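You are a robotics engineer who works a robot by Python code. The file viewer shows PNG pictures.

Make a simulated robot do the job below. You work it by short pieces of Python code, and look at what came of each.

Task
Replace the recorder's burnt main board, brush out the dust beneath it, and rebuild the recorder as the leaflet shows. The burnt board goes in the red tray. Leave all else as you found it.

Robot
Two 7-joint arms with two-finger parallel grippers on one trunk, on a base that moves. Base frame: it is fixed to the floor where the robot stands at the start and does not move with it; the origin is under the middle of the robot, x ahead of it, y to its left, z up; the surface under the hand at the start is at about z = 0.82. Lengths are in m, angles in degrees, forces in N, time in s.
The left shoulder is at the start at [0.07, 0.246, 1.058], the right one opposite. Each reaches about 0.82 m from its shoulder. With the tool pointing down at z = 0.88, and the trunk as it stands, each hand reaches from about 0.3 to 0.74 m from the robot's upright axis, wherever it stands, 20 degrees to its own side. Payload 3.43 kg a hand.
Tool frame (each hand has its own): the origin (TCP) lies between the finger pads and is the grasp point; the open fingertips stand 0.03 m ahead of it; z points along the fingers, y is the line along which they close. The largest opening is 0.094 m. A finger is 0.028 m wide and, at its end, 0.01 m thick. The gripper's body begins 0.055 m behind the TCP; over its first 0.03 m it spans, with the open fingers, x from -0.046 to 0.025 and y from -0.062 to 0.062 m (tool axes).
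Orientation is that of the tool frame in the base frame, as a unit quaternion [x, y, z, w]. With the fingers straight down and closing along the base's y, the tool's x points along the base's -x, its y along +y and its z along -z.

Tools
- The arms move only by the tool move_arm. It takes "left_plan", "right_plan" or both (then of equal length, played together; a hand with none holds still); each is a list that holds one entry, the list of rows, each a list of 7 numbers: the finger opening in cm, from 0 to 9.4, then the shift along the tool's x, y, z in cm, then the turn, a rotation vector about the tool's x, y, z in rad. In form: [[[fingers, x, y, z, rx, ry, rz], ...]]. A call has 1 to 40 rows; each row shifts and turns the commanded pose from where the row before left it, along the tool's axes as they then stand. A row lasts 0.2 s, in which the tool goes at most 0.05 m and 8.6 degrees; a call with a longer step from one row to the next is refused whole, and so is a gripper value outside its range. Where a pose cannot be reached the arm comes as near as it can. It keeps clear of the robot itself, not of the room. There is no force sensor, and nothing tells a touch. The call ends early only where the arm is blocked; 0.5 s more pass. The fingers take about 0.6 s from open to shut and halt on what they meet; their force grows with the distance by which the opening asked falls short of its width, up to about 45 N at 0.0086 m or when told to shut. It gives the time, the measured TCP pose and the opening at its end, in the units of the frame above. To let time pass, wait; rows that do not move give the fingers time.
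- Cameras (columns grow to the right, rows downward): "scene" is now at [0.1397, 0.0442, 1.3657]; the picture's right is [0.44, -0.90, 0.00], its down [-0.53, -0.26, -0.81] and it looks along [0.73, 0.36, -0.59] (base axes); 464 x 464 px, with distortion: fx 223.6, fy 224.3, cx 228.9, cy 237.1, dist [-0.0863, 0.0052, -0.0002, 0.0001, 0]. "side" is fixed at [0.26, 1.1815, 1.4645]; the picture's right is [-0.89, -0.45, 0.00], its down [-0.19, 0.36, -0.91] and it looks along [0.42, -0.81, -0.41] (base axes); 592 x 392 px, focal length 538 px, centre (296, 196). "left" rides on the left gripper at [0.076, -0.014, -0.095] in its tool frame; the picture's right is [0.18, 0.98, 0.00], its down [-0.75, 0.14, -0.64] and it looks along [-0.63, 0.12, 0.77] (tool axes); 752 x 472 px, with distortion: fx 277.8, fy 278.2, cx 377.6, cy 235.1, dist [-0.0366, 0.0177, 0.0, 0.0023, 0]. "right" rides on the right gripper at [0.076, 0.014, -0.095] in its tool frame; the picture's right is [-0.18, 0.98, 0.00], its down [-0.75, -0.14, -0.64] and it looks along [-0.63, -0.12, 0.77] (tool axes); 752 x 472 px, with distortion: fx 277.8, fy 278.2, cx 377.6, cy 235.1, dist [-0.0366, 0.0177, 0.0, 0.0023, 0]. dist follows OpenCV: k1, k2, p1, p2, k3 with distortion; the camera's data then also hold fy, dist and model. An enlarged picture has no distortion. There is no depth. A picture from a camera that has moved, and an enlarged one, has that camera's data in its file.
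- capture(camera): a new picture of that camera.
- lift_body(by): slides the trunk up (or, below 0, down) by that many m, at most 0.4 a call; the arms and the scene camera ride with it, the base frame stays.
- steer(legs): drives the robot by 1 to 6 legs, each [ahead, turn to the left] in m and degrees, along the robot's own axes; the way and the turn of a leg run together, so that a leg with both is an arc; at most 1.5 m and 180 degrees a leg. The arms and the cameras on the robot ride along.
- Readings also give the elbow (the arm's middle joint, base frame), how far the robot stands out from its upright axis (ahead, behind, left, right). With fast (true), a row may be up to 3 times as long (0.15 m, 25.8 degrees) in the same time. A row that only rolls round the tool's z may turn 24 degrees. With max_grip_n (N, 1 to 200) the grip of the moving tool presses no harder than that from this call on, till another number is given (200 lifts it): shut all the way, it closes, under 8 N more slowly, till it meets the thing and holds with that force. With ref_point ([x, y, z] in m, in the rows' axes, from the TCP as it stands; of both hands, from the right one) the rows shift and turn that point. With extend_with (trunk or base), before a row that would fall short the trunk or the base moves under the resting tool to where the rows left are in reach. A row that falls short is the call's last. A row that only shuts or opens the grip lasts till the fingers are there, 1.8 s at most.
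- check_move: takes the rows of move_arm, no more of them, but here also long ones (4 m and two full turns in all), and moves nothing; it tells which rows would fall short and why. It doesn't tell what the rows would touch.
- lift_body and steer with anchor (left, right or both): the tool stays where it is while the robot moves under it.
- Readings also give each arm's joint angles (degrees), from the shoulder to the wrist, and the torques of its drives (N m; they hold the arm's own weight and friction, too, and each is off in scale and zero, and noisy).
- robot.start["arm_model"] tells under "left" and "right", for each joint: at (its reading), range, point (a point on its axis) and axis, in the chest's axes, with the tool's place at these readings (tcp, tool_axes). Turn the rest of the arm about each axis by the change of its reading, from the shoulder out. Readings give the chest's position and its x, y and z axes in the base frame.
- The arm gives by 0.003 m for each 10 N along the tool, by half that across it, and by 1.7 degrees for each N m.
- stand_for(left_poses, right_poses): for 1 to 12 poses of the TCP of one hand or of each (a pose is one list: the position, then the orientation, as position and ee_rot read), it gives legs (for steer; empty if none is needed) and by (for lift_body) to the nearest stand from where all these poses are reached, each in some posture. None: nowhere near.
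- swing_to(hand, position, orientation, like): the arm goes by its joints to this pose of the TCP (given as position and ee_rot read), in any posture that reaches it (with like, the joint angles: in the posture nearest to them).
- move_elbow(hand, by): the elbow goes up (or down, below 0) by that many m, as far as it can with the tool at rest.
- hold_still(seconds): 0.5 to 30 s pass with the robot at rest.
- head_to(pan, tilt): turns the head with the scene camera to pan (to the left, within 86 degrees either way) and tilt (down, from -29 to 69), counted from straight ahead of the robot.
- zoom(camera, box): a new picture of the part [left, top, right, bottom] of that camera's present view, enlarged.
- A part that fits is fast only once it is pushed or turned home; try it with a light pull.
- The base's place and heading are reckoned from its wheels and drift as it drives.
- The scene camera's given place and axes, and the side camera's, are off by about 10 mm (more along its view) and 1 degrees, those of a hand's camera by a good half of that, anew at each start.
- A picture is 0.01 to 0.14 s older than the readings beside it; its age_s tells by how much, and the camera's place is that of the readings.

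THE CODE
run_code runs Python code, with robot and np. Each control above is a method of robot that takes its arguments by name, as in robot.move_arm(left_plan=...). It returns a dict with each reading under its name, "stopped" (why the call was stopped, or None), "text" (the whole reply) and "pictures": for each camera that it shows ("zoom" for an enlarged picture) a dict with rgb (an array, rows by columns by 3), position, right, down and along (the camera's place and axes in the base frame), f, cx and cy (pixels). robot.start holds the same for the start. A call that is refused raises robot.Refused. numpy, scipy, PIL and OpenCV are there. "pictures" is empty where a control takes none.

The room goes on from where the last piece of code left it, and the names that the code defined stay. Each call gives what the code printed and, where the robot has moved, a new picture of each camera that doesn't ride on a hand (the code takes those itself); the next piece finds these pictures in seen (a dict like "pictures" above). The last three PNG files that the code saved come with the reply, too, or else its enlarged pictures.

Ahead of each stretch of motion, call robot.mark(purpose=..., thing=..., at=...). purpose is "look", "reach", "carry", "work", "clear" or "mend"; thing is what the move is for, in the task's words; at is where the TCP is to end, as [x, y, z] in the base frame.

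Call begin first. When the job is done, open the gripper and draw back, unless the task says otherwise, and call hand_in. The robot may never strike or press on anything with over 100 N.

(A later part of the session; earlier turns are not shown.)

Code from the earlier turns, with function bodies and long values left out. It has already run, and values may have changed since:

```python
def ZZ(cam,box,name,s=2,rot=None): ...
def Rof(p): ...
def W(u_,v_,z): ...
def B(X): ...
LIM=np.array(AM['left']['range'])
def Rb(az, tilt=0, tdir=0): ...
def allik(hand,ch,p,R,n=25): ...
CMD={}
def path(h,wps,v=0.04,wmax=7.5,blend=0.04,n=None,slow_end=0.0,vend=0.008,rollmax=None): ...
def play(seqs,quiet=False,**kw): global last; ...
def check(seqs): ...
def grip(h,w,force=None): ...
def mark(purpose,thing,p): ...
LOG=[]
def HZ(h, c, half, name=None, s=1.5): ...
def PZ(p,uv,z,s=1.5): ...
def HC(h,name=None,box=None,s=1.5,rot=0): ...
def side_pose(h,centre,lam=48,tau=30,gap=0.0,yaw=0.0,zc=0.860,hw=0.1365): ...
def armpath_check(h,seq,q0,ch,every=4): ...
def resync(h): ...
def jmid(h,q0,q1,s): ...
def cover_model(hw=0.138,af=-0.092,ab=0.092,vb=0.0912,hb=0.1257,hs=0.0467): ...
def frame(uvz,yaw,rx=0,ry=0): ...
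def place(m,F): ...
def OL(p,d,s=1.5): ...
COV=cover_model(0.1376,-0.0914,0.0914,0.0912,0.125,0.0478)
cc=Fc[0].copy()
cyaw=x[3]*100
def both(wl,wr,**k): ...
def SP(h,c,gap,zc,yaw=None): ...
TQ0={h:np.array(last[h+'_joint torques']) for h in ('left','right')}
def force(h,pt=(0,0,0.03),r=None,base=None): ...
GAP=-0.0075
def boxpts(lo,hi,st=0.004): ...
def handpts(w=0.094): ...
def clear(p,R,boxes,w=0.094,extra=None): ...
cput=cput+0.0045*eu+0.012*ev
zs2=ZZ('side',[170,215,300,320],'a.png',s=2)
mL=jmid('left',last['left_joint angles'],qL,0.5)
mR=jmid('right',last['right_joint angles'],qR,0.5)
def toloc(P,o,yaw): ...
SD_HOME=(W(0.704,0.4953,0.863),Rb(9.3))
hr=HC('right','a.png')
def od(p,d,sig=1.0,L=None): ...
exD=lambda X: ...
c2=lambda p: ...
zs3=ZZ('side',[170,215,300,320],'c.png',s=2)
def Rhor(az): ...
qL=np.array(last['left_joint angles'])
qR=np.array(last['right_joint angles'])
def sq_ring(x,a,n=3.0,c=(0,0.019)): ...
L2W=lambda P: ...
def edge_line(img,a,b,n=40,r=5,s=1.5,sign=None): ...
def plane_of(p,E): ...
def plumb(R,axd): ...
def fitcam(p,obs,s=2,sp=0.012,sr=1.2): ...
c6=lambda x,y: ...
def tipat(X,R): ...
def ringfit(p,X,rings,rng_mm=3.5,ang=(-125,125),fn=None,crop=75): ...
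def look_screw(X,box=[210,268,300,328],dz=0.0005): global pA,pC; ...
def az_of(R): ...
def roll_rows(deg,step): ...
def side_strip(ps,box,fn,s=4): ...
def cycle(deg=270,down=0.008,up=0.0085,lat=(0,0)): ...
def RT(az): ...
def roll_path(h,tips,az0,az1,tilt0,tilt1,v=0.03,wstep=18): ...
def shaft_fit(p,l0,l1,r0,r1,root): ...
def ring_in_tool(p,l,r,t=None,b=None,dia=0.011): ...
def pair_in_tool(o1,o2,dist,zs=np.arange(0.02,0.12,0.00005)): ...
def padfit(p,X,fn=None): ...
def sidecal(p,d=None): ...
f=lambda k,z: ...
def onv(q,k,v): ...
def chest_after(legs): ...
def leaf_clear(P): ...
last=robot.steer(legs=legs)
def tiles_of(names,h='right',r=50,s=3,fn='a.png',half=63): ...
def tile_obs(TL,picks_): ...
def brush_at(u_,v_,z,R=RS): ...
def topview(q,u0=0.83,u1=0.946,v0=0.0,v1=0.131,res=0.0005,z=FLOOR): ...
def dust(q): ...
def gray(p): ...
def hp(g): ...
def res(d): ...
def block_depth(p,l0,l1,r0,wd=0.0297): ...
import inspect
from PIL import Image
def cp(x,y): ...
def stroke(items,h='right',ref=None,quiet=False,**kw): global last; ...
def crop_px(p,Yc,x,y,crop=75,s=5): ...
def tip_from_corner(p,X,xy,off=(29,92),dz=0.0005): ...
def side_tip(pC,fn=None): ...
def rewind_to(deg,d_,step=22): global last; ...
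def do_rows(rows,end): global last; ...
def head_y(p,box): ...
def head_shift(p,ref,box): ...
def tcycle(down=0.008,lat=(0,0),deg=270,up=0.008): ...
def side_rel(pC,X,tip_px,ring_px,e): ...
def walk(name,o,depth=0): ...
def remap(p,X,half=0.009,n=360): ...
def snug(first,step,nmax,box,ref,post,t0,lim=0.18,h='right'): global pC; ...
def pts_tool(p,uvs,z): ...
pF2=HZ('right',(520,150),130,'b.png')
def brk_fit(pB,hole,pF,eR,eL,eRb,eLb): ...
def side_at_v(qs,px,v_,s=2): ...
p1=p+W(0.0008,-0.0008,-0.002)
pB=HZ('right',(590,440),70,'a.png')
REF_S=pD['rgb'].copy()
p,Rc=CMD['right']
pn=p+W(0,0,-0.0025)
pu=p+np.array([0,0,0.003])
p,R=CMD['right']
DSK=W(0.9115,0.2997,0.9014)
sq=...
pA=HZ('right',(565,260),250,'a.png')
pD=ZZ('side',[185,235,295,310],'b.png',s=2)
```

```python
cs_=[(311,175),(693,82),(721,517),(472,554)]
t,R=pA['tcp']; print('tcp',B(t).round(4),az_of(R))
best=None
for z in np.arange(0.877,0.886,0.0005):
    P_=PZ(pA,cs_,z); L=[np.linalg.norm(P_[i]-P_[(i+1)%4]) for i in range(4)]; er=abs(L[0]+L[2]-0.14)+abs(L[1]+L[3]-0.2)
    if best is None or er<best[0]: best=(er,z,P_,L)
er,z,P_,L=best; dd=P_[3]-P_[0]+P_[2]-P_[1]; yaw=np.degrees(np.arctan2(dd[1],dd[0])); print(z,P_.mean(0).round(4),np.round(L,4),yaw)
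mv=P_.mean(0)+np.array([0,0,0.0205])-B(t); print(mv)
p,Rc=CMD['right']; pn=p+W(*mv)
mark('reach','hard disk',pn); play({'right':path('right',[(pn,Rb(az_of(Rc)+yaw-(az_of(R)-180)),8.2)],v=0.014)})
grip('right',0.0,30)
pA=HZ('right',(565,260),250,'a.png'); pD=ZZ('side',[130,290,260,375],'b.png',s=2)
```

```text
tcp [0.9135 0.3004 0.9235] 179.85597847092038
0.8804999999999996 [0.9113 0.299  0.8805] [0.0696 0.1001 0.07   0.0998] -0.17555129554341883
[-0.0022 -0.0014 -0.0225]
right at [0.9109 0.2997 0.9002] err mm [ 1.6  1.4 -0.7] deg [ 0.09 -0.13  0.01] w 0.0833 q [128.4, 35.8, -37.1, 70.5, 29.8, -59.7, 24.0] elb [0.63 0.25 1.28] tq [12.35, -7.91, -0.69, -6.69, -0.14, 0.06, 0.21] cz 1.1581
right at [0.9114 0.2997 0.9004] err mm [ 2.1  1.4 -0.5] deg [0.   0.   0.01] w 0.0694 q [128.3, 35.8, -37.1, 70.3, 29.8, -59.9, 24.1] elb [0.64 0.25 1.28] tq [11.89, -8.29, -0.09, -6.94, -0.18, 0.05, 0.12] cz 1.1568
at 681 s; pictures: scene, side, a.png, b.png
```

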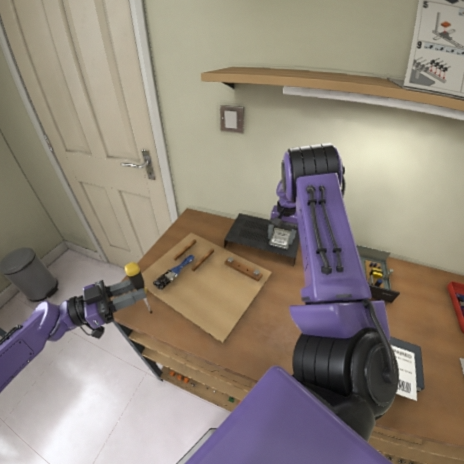

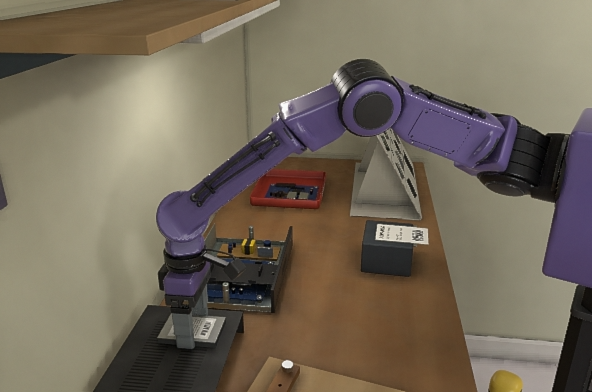

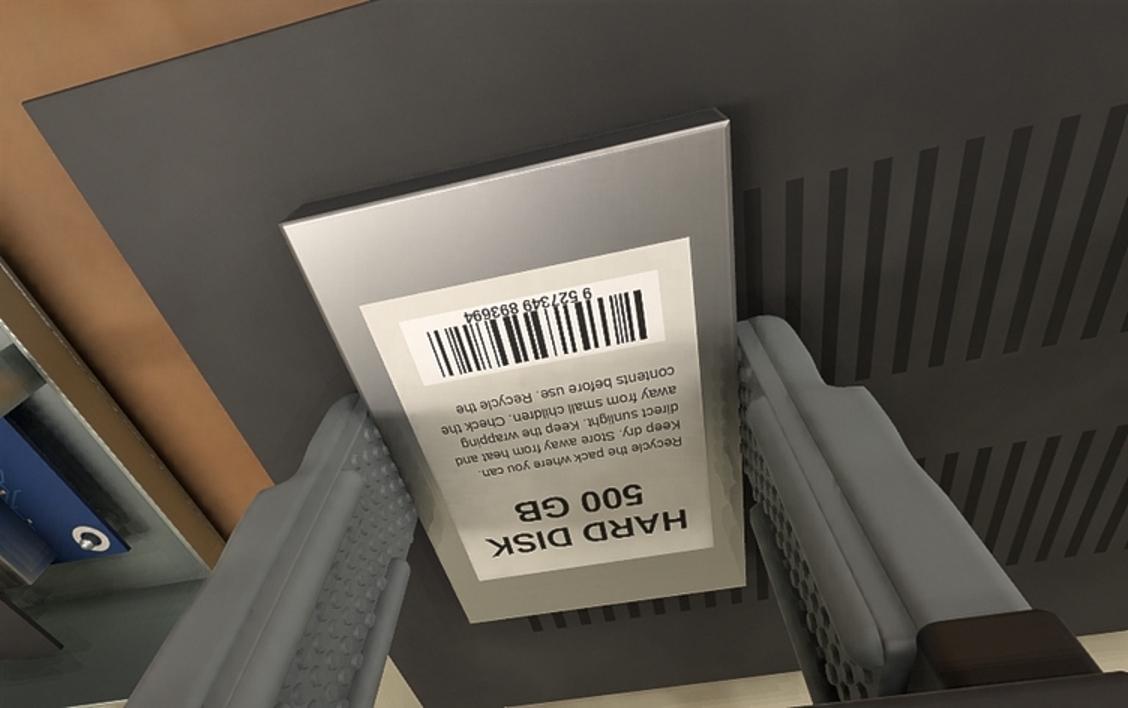

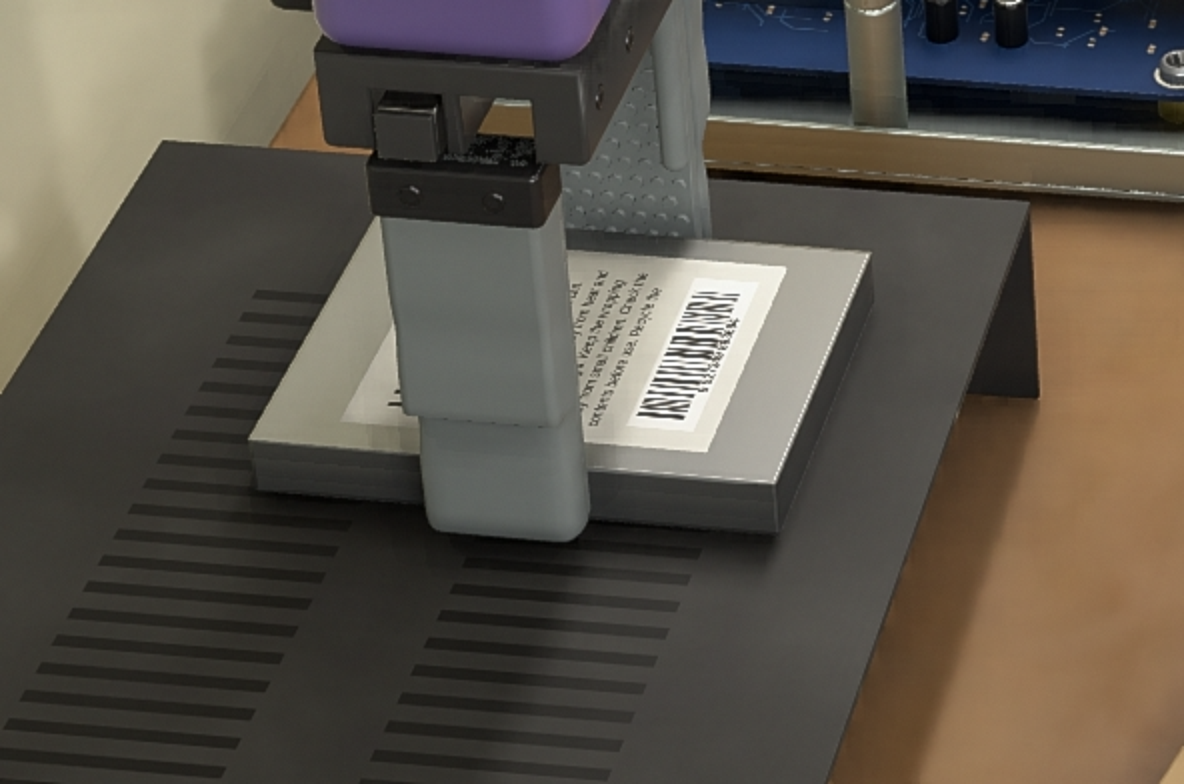

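```python
cs_=[(279,227),(731,119),(745,585),(470,624)]
best=None
for z in np.arange(0.016,0.025,0.0002):
    P_=pts_tool(pA,cs_,z); L=[np.linalg.norm(P_[i]-P_[(i+1)%4]) for i in range(4)]; er=abs(L[0]+L[2]-0.14)+abs(L[1]+L[3]-0.2)
    if best is None or er<best[0]: best=(er,z,P_,L)
er,zD,PD,L=best; print(zD,PD.round(4),PD.mean(0).round(4),np.round(L,4))
cD=PD.mean(0)
DSS=W(0.8872+cD[0],0.0776-cD[1],0.8705+zD)
p0,R0=CMD['right']
sq=path('right',[(p0+np.array([0,0,0.032]),R0,0.0),(DSS+W(0,0.01,0.042),Rb(180.5),0.0),(DSS+np.array([0,0,0.018]),Rb(180.5),0.0)],v=0.03,blend=0.03,slow_end=0.006)
print(len(sq),check({'right':sq}))
mark('carry','hard disk',DSS); play({'right':sq})
pA=HZ('right',(565,240),250,'a.png'); pD=ZZ('side',[185,235,295,310],'b.png',s=2)
```

```text
0.020399999999999974 [[ 0.0491 -0.0352  0.0204]
 [ 0.0498  0.0351  0.0204]
 [-0.05    0.0349  0.0204]
 [-0.0508 -0.0351  0.0204]] [-0.0005 -0.0001  0.0204] [0.0703 0.0998 0.07   0.1   ]
12 every row is in reach
right at [0.8881 0.0765 0.908 ] err mm [ 1.4 -1.1 -0.9] deg [ 0.13  0.09 -0.07] w 0.0693 q [153.6, 47.0, -65.9, 82.6, 25.7, -53.8, -2.4] elb [0.63 0.14 1.31] tq [4.44, -14.47, -0.29, -6.44, -0.22, 0.2, 0.19] cz 1.155
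at 683 s; pictures: scene, side, a.png, b.png
```

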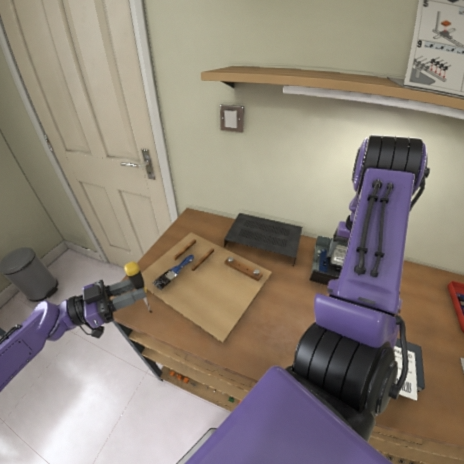

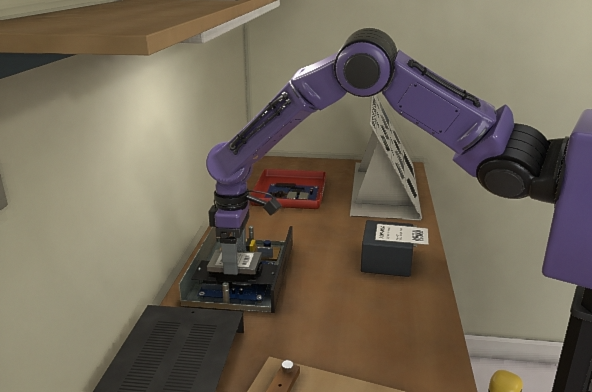

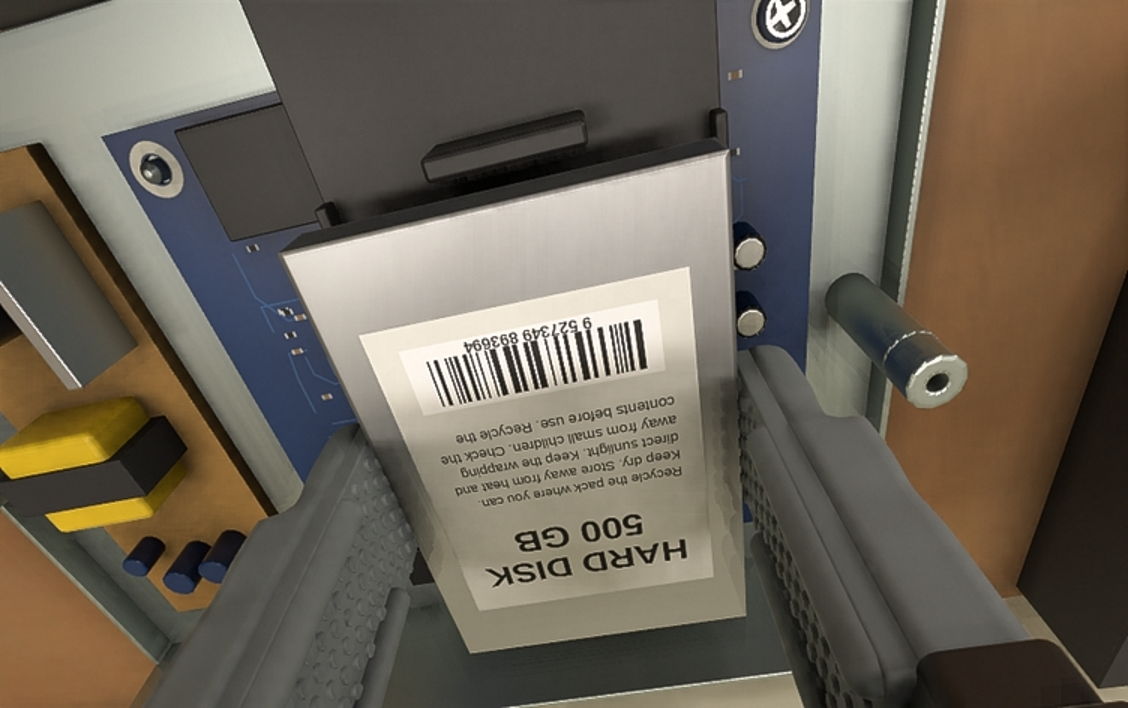

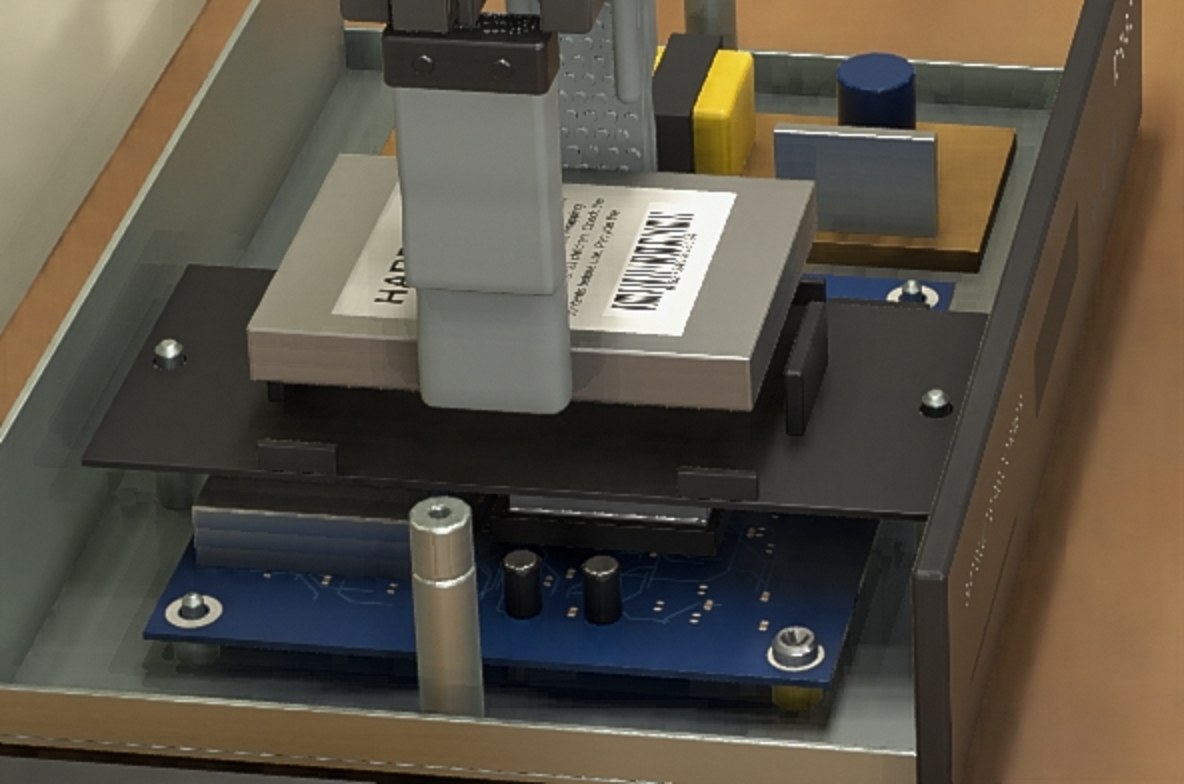

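```python
print('front stop base outer',pts_tool(pF2,[(367,262),(707,182)],0.0235).round(4).tolist())
for hh in (0.011,0.012,0.013): print(hh,'top outer',pts_tool(pF2,[(320,306),(715,210)],0.0235-hh).round(4).tolist(),'top inner',pts_tool(pF2,[(340,359),(719,270)],0.0235-hh).round(4).tolist())
print('back stop base inner',pts_tool(pB,[(370,279),(762,226)],0.0235).round(4).tolist())
print('side tab inner base',pts_tool(pF2,[(135,391),(219,568),(1008,183),(1014,398)],0.0235).round(4).tolist())
pG=HZ('right',(530,130),150,'a.png')
```

```text
front stop base outer [[0.0564, -0.0137, 0.0235], [0.0563, 0.0135, 0.0235]]
0.011 top outer [[0.0557, -0.015, 0.0125], [0.0559, 0.0139, 0.0125]] top inner [[0.0521, -0.015, 0.0125], [0.0523, 0.0134, 0.0125]]
0.012 top outer [[0.0558, -0.0147, 0.0115], [0.056, 0.0139, 0.0115]] top inner [[0.0523, -0.0147, 0.0115], [0.0524, 0.0135, 0.0115]]
0.013 top outer [[0.056, -0.0144, 0.0105], [0.0561, 0.0139, 0.0105]] top inner [[0.0525, -0.0143, 0.0105], [0.0526, 0.0135, 0.0105]]
back stop base inner [[-0.0499, -0.0136, 0.0235], [-0.05, 0.0144, 0.0235]]
side tab inner base [[0.0513, -0.0363, 0.0235], [0.0358, -0.0363, 0.0235], [0.0517, 0.0358, 0.0235], [0.0361, 0.0357, 0.0235]]
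at 683 s; pictures: a.png
```

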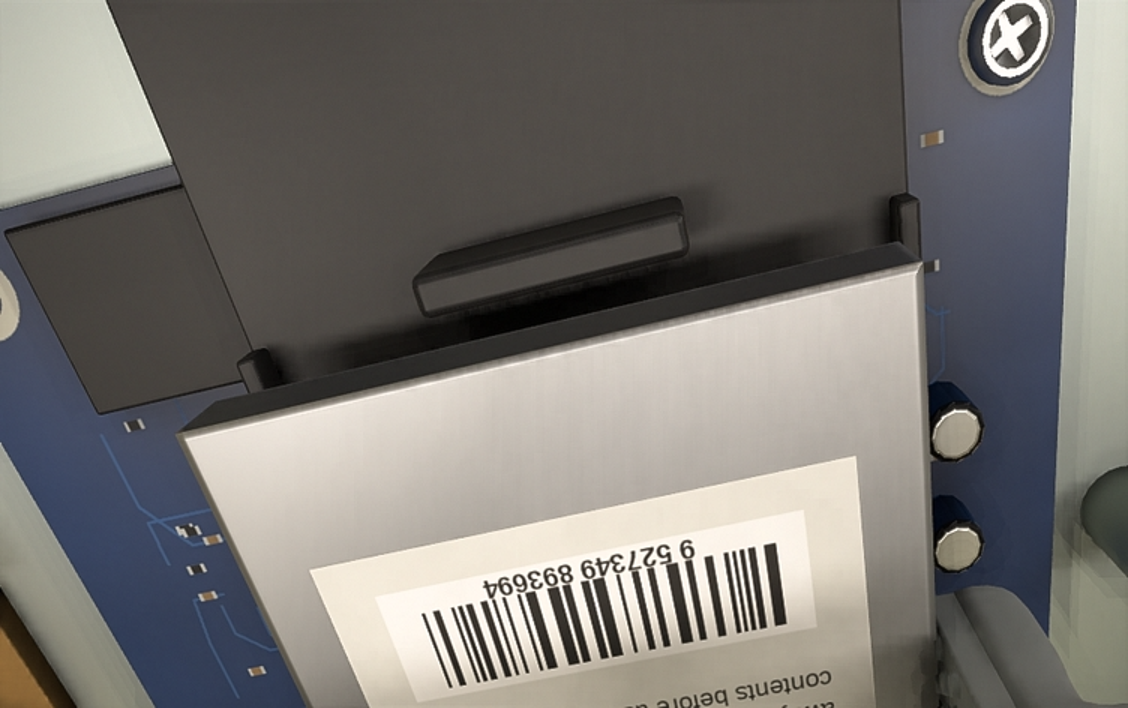

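```python
def pocket(pG,eR,eL,base,top,dcs):
    best=None
    for z in np.arange(0.03,0.06,0.0002):
        a=pts_tool(pG,eR,z); b=pts_tool(pG,eL,z); er=abs(b[:,1].mean()-a[:,1].mean()-0.0758)
        if best is None or er<best[0]: best=(er,z,a,b)
    er,z,a,b=best; bs=pts_tool(pG,base,z); tp=pts_tool(pG,top,z-0.012); dk=pts_tool(pG,dcs,zD)
    print('plate z',round(z,4),'R',a[:,:2].round(4).tolist(),'L',b[:,:2].round(4).tolist()); print('stop base',bs[:,:2].round(4).tolist(),'top inner',tp[:,:2].round(4).tolist()); print('disk front',dk[:,:2].round(4).tolist())
pocket(pG,[(107,0),(249,351)],[(901,0),(907,194)],[(437,256),(680,196)],[(424,318),(689,252)],[(176,435),(924,261)])
```

```text
plate z 0.0496 R [[0.0824, -0.0364], [0.0509, -0.0367]] L [[0.0671, 0.0393], [0.051, 0.0391]]
stop base [[0.0556, -0.0121], [0.0557, 0.0152]] top inner [[0.0518, -0.0128], [0.0521, 0.0153]]
disk front [[0.0495, -0.0352], [0.0498, 0.035]]
at 683 s; pictures: none, as the robot has not moved
```

```python
p,Rc=CMD['right']; pn=p+Rc@np.array([0.0011,0.0011,0.0037])
mark('carry','hard disk',DSS); play({'right':path('right',[(pn,Rc,0.0)],v=0.004,n=2)})
TQ0['right']=np.array(last['right_joint torques'])
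pG=HZ('right',(530,130),150,'a.png')
```

```text
right at [0.8859 0.0771 0.9039] err mm [ 0.3 -1.6 -1.3] deg [ 0.13  0.09 -0.07] w 0.0693 q [153.2, 47.1, -65.5, 83.0, 25.5, -53.0, -2.5] elb [0.63 0.14 1.31] tq [4.54, -15.69, -0.21, -5.89, -0.23, 0.22, 0.13] cz 1.155
at 684 s; pictures: scene, side, a.png
```

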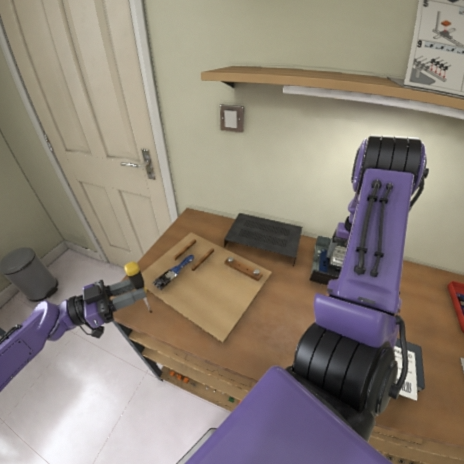

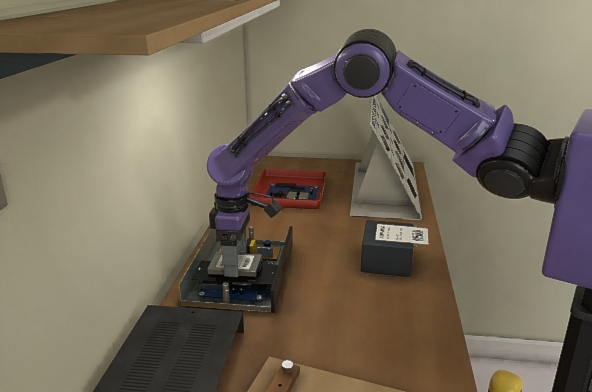

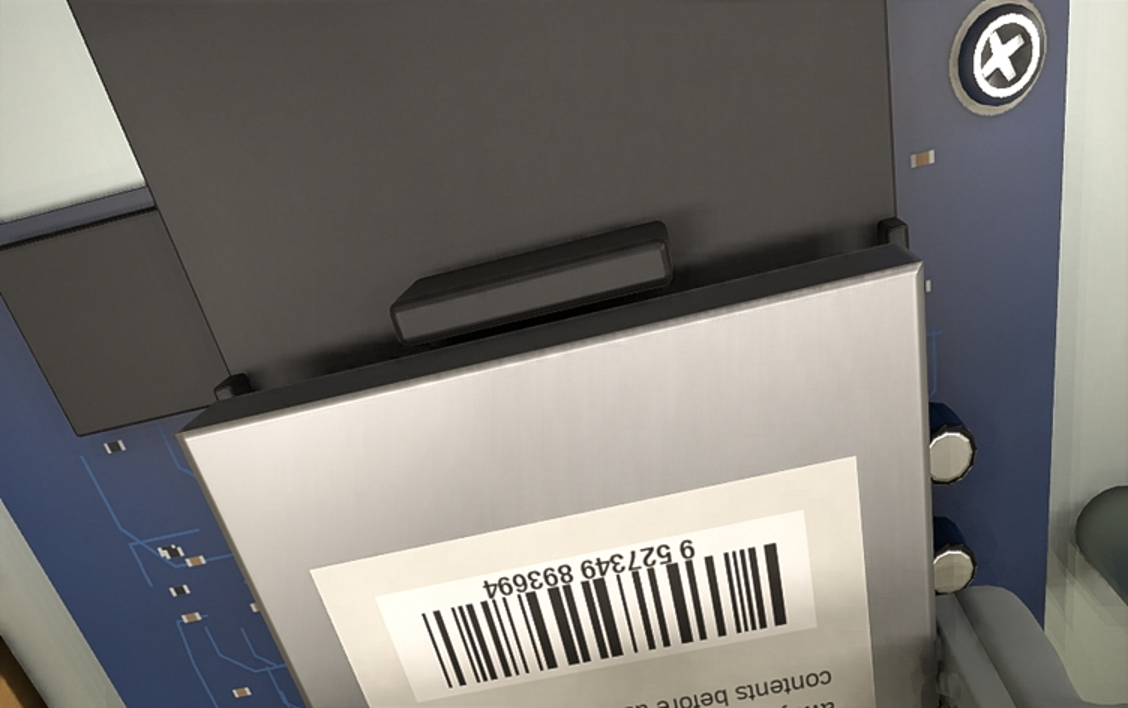

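```python
pocket(pG,[(69,0),(231,373)],[(886,0),(896,215)],[(418,280),(665,220)],[(401,346),(673,279)],[(176,435),(924,261)])
print('disk bottom front',pts_tool(pG,[(213,401),(899,242)],zD+0.012).round(4).tolist())
```

```text
plate z 0.0462 R [[0.0827, -0.0386], [0.0496, -0.0384]] L [[0.0674, 0.0373], [0.0499, 0.0373]]
stop base [[0.0542, -0.0142], [0.0543, 0.0133]] top inner [[0.0503, -0.0152], [0.0506, 0.0133]]
disk front [[0.0495, -0.0352], [0.0498, 0.035]]
disk bottom front [[0.0496, -0.0357, 0.0324], [0.0496, 0.035, 0.0324]]
at 684 s; pictures: none, as the robot has not moved
```

```python
p,Rc=CMD['right']; p1=p+Rc@np.array([-0.0003,-0.0003,0.002]); pn=p+Rc@np.array([-0.0003,-0.0003,0.0152])
mark('carry','hard disk',pn); play({'right':path('right',[(p1,Rc,0.0),(pn,Rc,0.0)],v=0.004)})
print('force',force('right'))
pG=HZ('right',(530,130),150,'a.png'); pD=ZZ('side',[185,235,295,310],'b.png',s=2)
```

```text
right at [0.8862 0.077  0.8911] err mm [ 0.3 -1.4  1.1] deg [ 0.11 -0.02 -0.07] w 0.0693 q [152.0, 48.8, -64.4, 82.4, 24.9, -51.4, -2.9] elb [0.64 0.14 1.3 ] tq [4.25, -11.92, 0.59, -4.59, -0.26, 0.0, 0.08] cz 1.1563
force [-0.8  0.4 -6.2]
at 685 s; pictures: scene, side, a.png, b.png
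```

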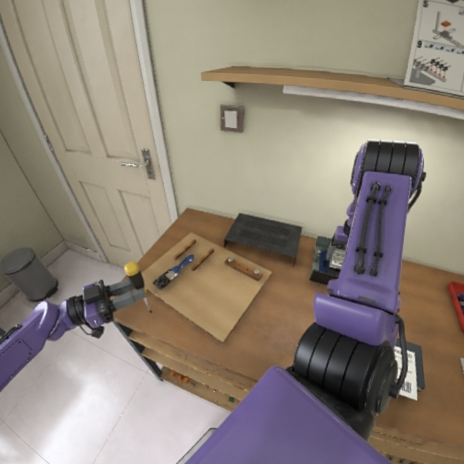

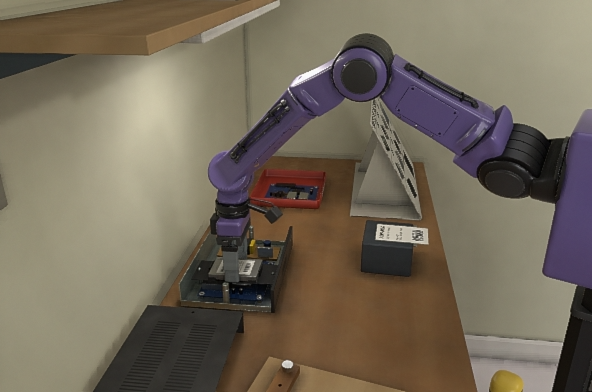

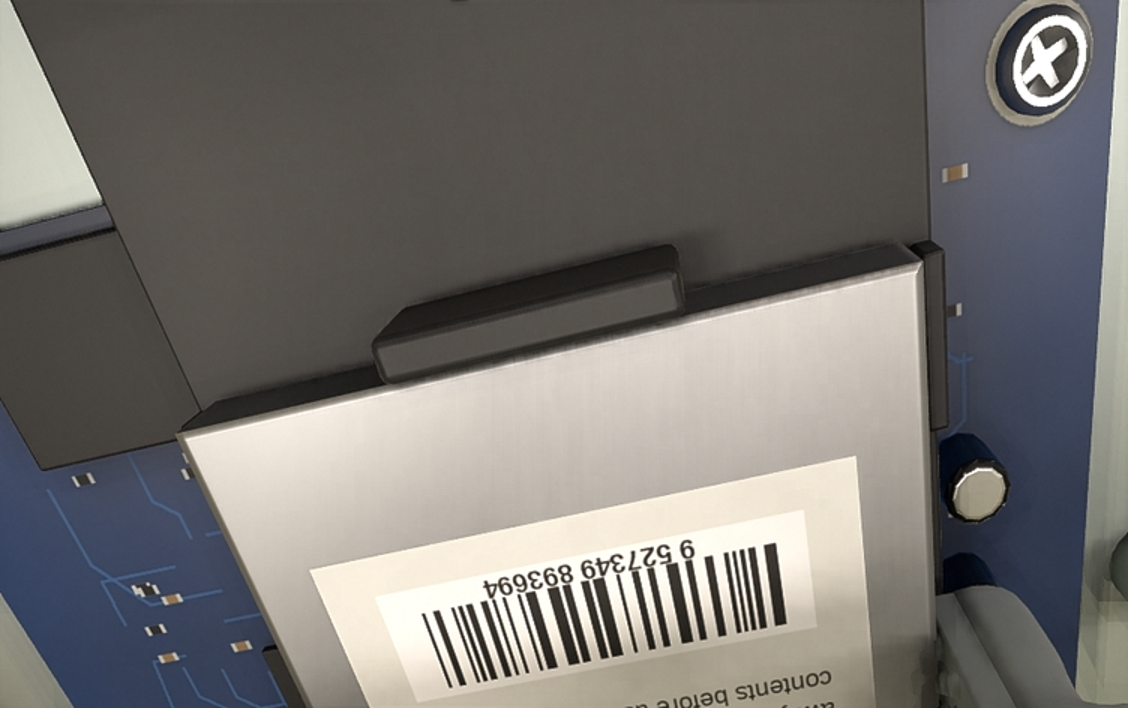

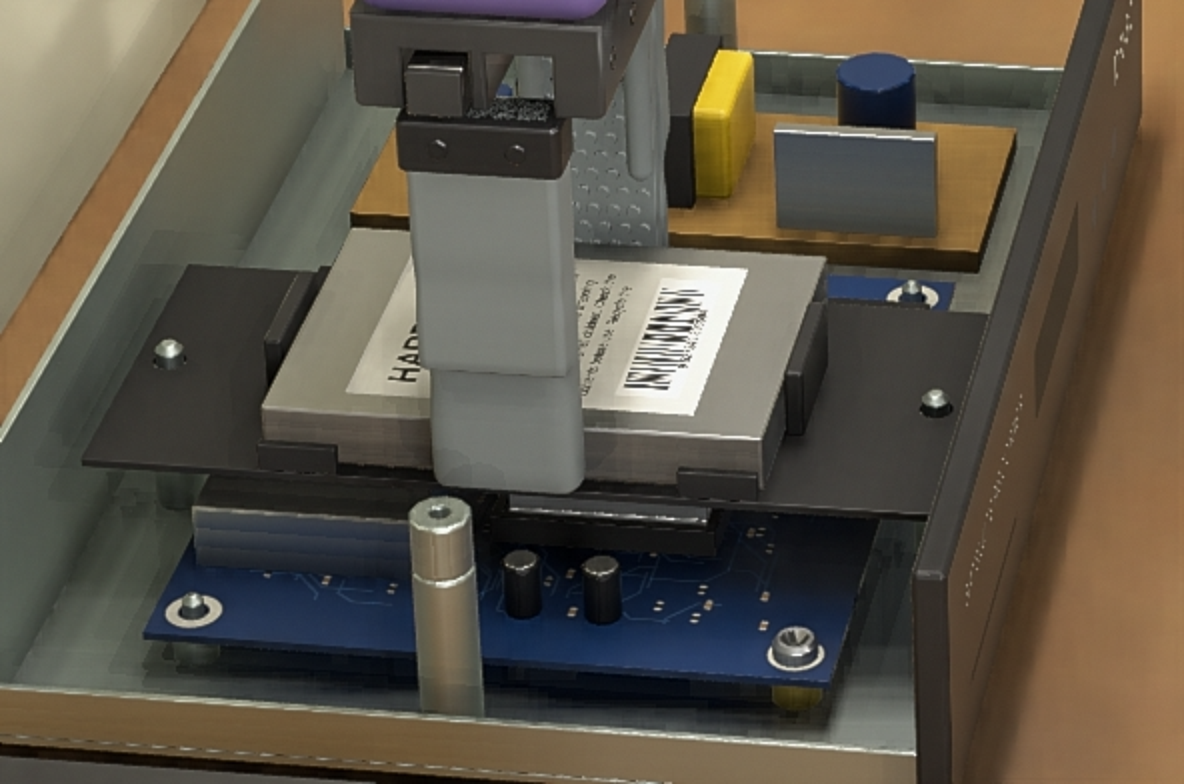

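```python
REF_S=pD['rgb'].copy()
p,Rc=CMD['right']; pn=p+W(0,0,-0.002)
mark('work','hard disk',pn); play({'right':path('right',[(pn,Rc,0.0)],v=0.004,n=2)})
print('force',force('right')); pD=ZZ('side',[185,235,295,310],'b.png',s=2); print(head_shift(pD,REF_S,(620,260,830,480)),head_shift(pD,REF_S,(262,300,400,440)))
pu=pn+np.array([0,0,0.0045])
mark('clear','hard disk',pu); play({'right':[(pu,Rc,0.0),(pu,Rc,8.2)]},quiet=True)
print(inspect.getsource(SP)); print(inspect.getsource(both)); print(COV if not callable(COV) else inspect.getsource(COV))
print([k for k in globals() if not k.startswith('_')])
```

```text
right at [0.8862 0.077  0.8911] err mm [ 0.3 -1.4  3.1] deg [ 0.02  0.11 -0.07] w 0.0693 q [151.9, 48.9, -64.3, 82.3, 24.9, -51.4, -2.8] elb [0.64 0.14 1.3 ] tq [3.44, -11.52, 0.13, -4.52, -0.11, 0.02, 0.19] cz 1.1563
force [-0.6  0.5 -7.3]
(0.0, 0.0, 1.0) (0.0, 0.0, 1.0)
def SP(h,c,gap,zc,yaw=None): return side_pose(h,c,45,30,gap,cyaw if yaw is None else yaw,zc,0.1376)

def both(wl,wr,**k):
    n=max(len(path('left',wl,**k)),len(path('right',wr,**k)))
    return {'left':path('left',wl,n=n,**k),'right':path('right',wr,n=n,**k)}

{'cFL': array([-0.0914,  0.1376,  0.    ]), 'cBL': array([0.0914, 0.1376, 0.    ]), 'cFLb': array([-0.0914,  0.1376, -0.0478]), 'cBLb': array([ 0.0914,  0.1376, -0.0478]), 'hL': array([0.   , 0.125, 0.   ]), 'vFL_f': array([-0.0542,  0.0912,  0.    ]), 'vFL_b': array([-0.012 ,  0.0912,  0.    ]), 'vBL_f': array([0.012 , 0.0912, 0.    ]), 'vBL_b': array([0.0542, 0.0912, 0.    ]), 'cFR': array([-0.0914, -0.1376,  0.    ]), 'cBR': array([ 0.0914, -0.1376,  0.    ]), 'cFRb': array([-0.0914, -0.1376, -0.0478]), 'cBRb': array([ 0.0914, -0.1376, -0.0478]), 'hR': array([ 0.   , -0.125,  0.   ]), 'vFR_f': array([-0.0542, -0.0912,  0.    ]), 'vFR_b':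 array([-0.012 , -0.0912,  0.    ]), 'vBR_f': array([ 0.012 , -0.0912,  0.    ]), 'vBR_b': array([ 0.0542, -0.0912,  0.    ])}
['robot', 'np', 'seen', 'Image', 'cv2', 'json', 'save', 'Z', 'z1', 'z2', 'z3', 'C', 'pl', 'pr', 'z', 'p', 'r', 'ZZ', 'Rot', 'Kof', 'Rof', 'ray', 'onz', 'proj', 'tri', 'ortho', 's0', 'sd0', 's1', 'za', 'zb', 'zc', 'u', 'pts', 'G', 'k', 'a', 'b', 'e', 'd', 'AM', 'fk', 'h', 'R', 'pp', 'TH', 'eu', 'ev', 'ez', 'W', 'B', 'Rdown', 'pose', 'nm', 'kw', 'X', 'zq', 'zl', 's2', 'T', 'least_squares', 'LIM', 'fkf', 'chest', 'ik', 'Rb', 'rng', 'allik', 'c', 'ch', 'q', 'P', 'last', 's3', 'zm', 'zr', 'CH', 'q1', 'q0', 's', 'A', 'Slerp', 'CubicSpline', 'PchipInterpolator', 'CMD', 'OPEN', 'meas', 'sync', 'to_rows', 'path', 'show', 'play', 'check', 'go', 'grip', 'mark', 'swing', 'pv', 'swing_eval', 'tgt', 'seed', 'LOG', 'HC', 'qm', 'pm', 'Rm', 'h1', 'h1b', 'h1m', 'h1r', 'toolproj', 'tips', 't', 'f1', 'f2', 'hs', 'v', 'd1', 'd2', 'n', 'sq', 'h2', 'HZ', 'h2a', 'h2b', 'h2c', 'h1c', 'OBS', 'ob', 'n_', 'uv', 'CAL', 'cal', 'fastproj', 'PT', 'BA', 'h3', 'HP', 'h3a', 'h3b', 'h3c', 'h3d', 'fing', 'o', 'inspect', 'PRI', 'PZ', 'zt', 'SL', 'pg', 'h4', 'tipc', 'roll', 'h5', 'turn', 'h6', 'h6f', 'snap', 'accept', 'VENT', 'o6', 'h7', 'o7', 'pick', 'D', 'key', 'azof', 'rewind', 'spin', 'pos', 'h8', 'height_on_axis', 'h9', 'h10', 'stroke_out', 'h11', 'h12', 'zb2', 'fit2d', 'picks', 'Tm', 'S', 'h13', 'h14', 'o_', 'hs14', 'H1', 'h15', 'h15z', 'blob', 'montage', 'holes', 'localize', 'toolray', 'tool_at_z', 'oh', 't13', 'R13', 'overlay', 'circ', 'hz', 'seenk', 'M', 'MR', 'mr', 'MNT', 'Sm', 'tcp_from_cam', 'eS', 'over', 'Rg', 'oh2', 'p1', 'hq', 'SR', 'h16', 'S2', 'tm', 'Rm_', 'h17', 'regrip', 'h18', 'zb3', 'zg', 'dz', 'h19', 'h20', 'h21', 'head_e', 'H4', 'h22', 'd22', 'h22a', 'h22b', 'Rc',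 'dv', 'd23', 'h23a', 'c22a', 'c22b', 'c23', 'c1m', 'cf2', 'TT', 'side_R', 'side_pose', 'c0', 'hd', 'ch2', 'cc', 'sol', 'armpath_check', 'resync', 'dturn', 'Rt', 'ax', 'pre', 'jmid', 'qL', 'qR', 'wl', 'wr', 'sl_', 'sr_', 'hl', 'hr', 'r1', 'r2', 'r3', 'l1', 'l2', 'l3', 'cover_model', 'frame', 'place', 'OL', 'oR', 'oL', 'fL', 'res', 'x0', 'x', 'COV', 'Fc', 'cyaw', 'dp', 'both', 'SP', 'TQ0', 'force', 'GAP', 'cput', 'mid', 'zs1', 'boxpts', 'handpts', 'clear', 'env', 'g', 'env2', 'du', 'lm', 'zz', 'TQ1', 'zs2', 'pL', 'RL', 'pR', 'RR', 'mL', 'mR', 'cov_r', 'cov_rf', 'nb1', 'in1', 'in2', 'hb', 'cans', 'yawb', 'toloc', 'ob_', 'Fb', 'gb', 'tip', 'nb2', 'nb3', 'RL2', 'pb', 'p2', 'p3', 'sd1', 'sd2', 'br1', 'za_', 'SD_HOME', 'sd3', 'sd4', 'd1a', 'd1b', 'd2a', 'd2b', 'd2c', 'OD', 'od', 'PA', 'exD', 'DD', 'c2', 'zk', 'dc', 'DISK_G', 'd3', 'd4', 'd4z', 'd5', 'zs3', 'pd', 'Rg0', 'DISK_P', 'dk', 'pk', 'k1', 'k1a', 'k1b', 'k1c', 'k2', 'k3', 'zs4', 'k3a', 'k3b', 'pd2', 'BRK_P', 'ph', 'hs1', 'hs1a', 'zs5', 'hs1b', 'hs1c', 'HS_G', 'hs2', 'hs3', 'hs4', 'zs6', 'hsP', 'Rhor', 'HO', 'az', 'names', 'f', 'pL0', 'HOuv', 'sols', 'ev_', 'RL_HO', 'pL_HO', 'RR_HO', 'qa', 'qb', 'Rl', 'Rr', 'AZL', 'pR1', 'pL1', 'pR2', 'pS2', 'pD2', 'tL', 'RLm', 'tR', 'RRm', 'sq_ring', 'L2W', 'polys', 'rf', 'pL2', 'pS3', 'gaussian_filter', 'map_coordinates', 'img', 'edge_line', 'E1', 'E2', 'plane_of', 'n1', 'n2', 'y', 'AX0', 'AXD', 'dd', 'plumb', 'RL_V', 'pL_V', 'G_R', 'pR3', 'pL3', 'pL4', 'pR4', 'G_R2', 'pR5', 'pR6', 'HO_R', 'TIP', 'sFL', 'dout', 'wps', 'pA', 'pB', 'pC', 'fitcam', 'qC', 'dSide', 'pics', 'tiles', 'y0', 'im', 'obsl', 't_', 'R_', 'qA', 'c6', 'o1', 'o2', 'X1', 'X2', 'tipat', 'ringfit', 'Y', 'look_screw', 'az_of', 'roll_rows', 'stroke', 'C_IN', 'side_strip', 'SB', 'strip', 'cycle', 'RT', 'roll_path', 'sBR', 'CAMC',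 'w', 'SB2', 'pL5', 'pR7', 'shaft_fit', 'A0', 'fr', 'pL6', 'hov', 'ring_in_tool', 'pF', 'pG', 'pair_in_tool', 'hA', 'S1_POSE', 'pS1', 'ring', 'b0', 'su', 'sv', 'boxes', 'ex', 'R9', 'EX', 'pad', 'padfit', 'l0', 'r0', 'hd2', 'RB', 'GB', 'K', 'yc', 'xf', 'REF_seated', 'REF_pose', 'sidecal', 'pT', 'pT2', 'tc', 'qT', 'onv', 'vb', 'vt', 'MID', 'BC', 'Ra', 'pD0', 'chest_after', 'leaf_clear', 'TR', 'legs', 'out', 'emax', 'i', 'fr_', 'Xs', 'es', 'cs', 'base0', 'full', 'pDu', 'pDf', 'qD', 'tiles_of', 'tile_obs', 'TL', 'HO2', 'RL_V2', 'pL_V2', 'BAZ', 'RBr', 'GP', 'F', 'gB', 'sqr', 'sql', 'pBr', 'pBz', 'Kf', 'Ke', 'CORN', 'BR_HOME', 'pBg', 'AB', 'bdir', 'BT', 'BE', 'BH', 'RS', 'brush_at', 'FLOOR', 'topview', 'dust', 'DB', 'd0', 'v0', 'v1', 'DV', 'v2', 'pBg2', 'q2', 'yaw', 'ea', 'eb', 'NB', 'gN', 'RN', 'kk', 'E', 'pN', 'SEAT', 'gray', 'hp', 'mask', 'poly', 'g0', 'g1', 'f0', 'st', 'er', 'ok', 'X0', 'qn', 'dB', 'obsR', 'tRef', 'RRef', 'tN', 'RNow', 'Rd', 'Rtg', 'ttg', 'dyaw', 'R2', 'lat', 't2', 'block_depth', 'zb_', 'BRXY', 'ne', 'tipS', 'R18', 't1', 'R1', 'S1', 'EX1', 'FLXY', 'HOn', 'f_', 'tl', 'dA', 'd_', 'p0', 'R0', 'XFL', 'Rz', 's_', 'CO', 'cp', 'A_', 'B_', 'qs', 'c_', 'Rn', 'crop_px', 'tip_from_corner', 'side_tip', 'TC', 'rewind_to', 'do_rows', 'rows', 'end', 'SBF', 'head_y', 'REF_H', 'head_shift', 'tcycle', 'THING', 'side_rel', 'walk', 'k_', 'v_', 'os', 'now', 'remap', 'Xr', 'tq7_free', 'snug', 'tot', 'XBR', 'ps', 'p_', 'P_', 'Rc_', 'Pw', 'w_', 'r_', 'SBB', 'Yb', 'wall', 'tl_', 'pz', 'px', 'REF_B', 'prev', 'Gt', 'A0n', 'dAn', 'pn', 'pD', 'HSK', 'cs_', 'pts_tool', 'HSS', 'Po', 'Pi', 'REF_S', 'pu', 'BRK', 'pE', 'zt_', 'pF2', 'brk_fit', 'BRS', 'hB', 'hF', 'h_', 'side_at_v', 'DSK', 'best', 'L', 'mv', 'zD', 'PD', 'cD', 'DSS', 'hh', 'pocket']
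at 687 s; pictures: scene, side, b.png
```

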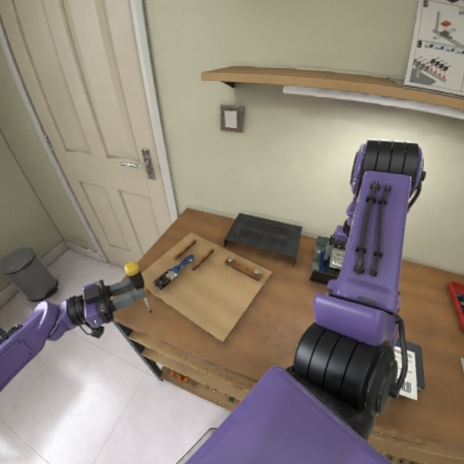

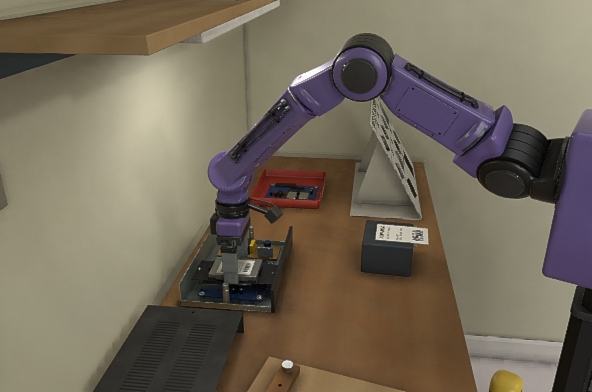

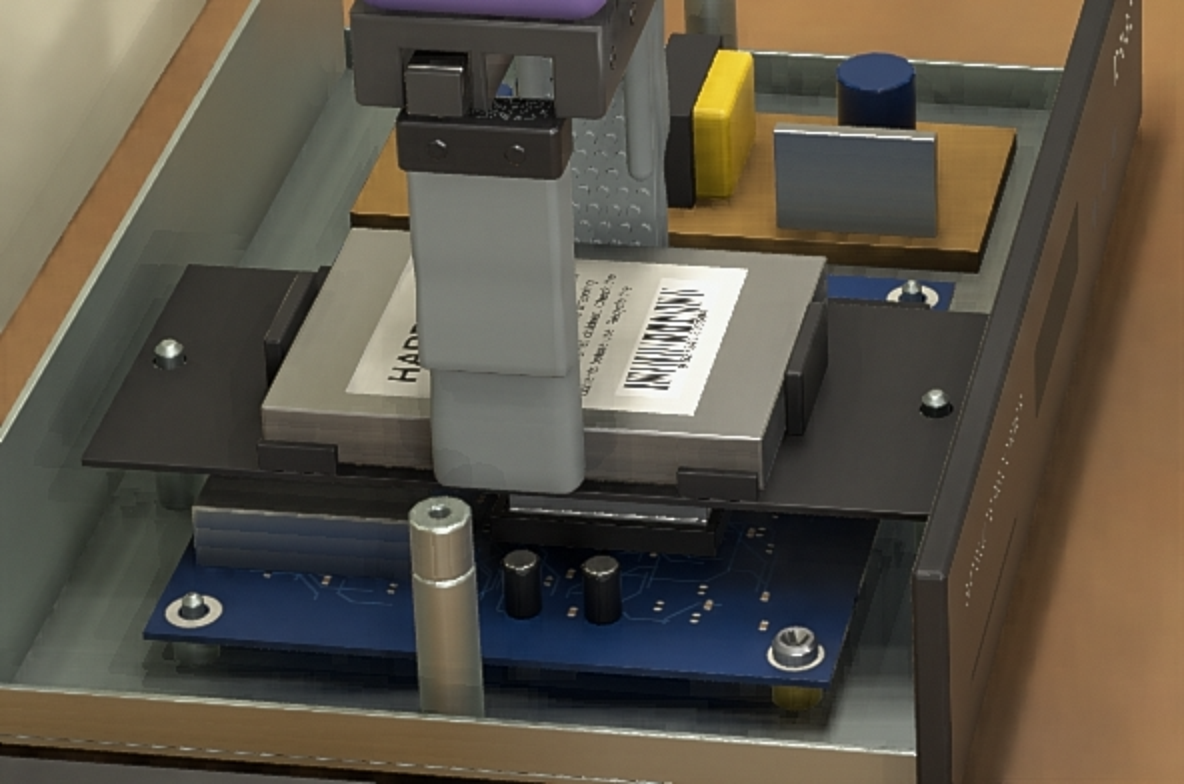

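```python
print(last['text'])
print(SD_HOME, cput, GAP, cyaw, cc)
for nm in ('hl','hr','mL','mR','cov_r','cov_rf','sd1','sd2','sd3','sd4'):
    o=globals()[nm]
    if isinstance(o,dict) and 'tcp' in o: print(nm,B(o['tcp'][0]).round(4))
    else: print(nm,type(o))
```

```text
t: 686.5
left_position: [0.2237, 0.7156, 0.9897]
left_ee_rot: [0.124, 0.708, -0.119, 0.684]
left_width: 0.0274
left_joint angles: [77.5, 17.8, 81.3, 72.4, 18.4, -58.4, -93.0]
left_joint torques: [16.49, -0.35, 8.33, 1.69, 0.95, 0.01, 0.0]
left_elbow: [-0.2196, 0.5976, 1.091]
right_position: [0.8038, 0.3806, 0.8934]
right_ee_rot: [-0.18, 0.984, 0.0, 0.0]
right_width: 0.0824
right_joint angles: [152.0, 48.5, -64.4, 82.7, 24.9, -51.4, -2.8]
right_joint torques: [5.33, -15.04, -0.17, -5.84, -0.19, 0.11, 0.14]
right_elbow: [0.5512, 0.3546, 1.3012]
right joints allow a turn about the tool's z of: [190.0, -180.0]
trunk travel left (down, up): [-0.737, 0.103]
robot x, y, heading: [0.0576, 0.2317, 85.8]
stands out: [0.604, 0.272, 0.379, 0.784]
chest position: [0.059, 0.2283, 1.1561]
chest axes: [[0.0728, 0.9973, -0.0001], [-0.9973, 0.0728, -0.0001], [-0.0001, 0.0002, 1.0]]
head pan, tilt: [-45.1, 42.1]
(array([0.4884, 0.7088, 0.863 ]), array([[ 0.8695,  0.4939,  0.    ],
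       [ 0.4939, -0.8695,  0.    ],
       [ 0.    ,  0.    , -1.    ]])) [0.7541 0.6505 0.    ] -0.0075 -0.5655093562873028 [0.8294 0.3199 0.8784]
hl [0.7732 0.5776 0.9542]
hr [0.8054 0.0377 1.0005]
mL <class 'tuple'>
mR <class 'tuple'>
cov_r [0.896  0.2262 0.9635]
cov_rf [0.896  0.2262 0.9635]
sd1 [0.7059 0.4867 0.9351]
sd2 [0.7059 0.4867 0.9351]
sd3 [0.7036 0.4961 0.8633]
sd4 [0.7032 0.4959 0.9233]
at 687 s; pictures: none, as the robot has not moved
```

```python
print('LIM',LIM.tolist()); print('qL',np.round(qL),'qR',np.round(qR)); print(type(LOG), len(LOG)); 
print({k:(type(v).__name__) for k,v in hr.items()})
for nm in ('hl','hr','cov_r','sd3'):
    o=globals()[nm]; print(nm,{k:np.round(v,3) for k,v in o.items() if k in ('q','joints','chest','t')})
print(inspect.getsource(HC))
print([B(x[0]).round(3) for x in (mL,mR)], [B(x[1].T).round(2).tolist() for x in (mL,mR)])
chC,bC,hdC=chest_after([[0,-64.4]]); chC=(chC[0]-np.array([0,0,0.098]),chC[1]); print(B(chC[0]),hdC)
for h in ('left','right'):
    for nm,c_,zc in (('put',cput,0.8495),('chassis',cc,0.859)):
        p,R=SP(h,c_,GAP,zc); S_=allik(h,chC,p,R,40)
        print(h,nm,B(p).round(3),len(S_))
        for q,P in sorted(S_,key=lambda s:s[0][4])[::3]: print('   ',q.round(0),B(P[3]).round(2))
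```

```text
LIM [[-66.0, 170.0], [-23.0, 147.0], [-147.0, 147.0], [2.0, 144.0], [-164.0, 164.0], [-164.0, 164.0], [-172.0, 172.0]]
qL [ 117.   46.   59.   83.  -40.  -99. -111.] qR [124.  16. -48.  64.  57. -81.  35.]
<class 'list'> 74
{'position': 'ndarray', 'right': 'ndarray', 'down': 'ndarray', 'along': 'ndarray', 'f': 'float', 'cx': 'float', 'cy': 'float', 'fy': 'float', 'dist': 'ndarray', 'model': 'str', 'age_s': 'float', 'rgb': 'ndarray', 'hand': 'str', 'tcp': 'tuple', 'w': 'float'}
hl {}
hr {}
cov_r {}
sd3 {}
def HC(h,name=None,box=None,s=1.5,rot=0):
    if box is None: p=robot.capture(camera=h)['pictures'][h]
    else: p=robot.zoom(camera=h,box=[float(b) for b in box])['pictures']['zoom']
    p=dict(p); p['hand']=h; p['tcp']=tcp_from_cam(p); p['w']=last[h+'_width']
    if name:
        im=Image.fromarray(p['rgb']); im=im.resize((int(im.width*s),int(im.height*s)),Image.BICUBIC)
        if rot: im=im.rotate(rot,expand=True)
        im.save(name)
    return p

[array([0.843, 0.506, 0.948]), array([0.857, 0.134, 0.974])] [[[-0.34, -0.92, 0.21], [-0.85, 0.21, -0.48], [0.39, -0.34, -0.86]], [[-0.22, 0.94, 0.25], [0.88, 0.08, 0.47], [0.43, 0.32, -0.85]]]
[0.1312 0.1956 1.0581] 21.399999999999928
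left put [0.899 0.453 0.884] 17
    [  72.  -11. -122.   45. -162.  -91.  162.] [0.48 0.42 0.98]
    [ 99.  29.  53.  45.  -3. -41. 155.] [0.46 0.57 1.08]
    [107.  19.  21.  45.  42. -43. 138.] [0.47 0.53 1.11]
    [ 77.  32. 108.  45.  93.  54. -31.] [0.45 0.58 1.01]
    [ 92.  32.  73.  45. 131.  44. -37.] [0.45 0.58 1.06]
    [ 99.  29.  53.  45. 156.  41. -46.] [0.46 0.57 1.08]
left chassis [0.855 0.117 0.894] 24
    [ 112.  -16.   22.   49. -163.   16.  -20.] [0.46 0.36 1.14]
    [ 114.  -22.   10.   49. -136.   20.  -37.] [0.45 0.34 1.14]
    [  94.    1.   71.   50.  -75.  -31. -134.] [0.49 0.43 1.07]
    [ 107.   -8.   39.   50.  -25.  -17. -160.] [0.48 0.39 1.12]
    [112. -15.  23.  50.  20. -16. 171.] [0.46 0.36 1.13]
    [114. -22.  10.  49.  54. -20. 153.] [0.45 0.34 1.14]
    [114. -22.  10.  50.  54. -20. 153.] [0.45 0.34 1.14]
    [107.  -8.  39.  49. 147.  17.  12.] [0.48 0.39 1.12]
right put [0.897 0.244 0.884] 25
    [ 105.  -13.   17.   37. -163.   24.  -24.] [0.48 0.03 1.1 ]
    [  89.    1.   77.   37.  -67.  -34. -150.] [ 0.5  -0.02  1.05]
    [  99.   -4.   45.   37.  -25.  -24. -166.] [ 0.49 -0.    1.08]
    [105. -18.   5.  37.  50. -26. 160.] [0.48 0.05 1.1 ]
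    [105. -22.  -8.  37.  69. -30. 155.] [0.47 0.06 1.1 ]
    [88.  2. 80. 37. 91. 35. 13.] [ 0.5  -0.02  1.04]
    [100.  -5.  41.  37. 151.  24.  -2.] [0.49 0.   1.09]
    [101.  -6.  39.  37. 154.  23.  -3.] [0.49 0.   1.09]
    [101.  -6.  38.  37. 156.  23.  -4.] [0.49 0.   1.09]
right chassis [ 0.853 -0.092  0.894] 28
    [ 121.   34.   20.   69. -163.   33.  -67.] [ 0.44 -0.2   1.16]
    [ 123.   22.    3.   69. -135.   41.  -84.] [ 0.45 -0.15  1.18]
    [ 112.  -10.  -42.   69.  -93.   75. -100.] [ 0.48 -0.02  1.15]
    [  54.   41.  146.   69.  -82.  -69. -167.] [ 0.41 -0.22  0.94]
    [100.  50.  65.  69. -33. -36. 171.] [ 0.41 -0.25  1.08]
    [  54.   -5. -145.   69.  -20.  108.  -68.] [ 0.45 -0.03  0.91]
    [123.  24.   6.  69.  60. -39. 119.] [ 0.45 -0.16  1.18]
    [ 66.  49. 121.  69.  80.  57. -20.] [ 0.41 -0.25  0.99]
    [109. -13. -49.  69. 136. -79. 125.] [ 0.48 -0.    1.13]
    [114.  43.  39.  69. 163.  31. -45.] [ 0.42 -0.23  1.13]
at 687 s; pictures: none, as the robot has not moved
```

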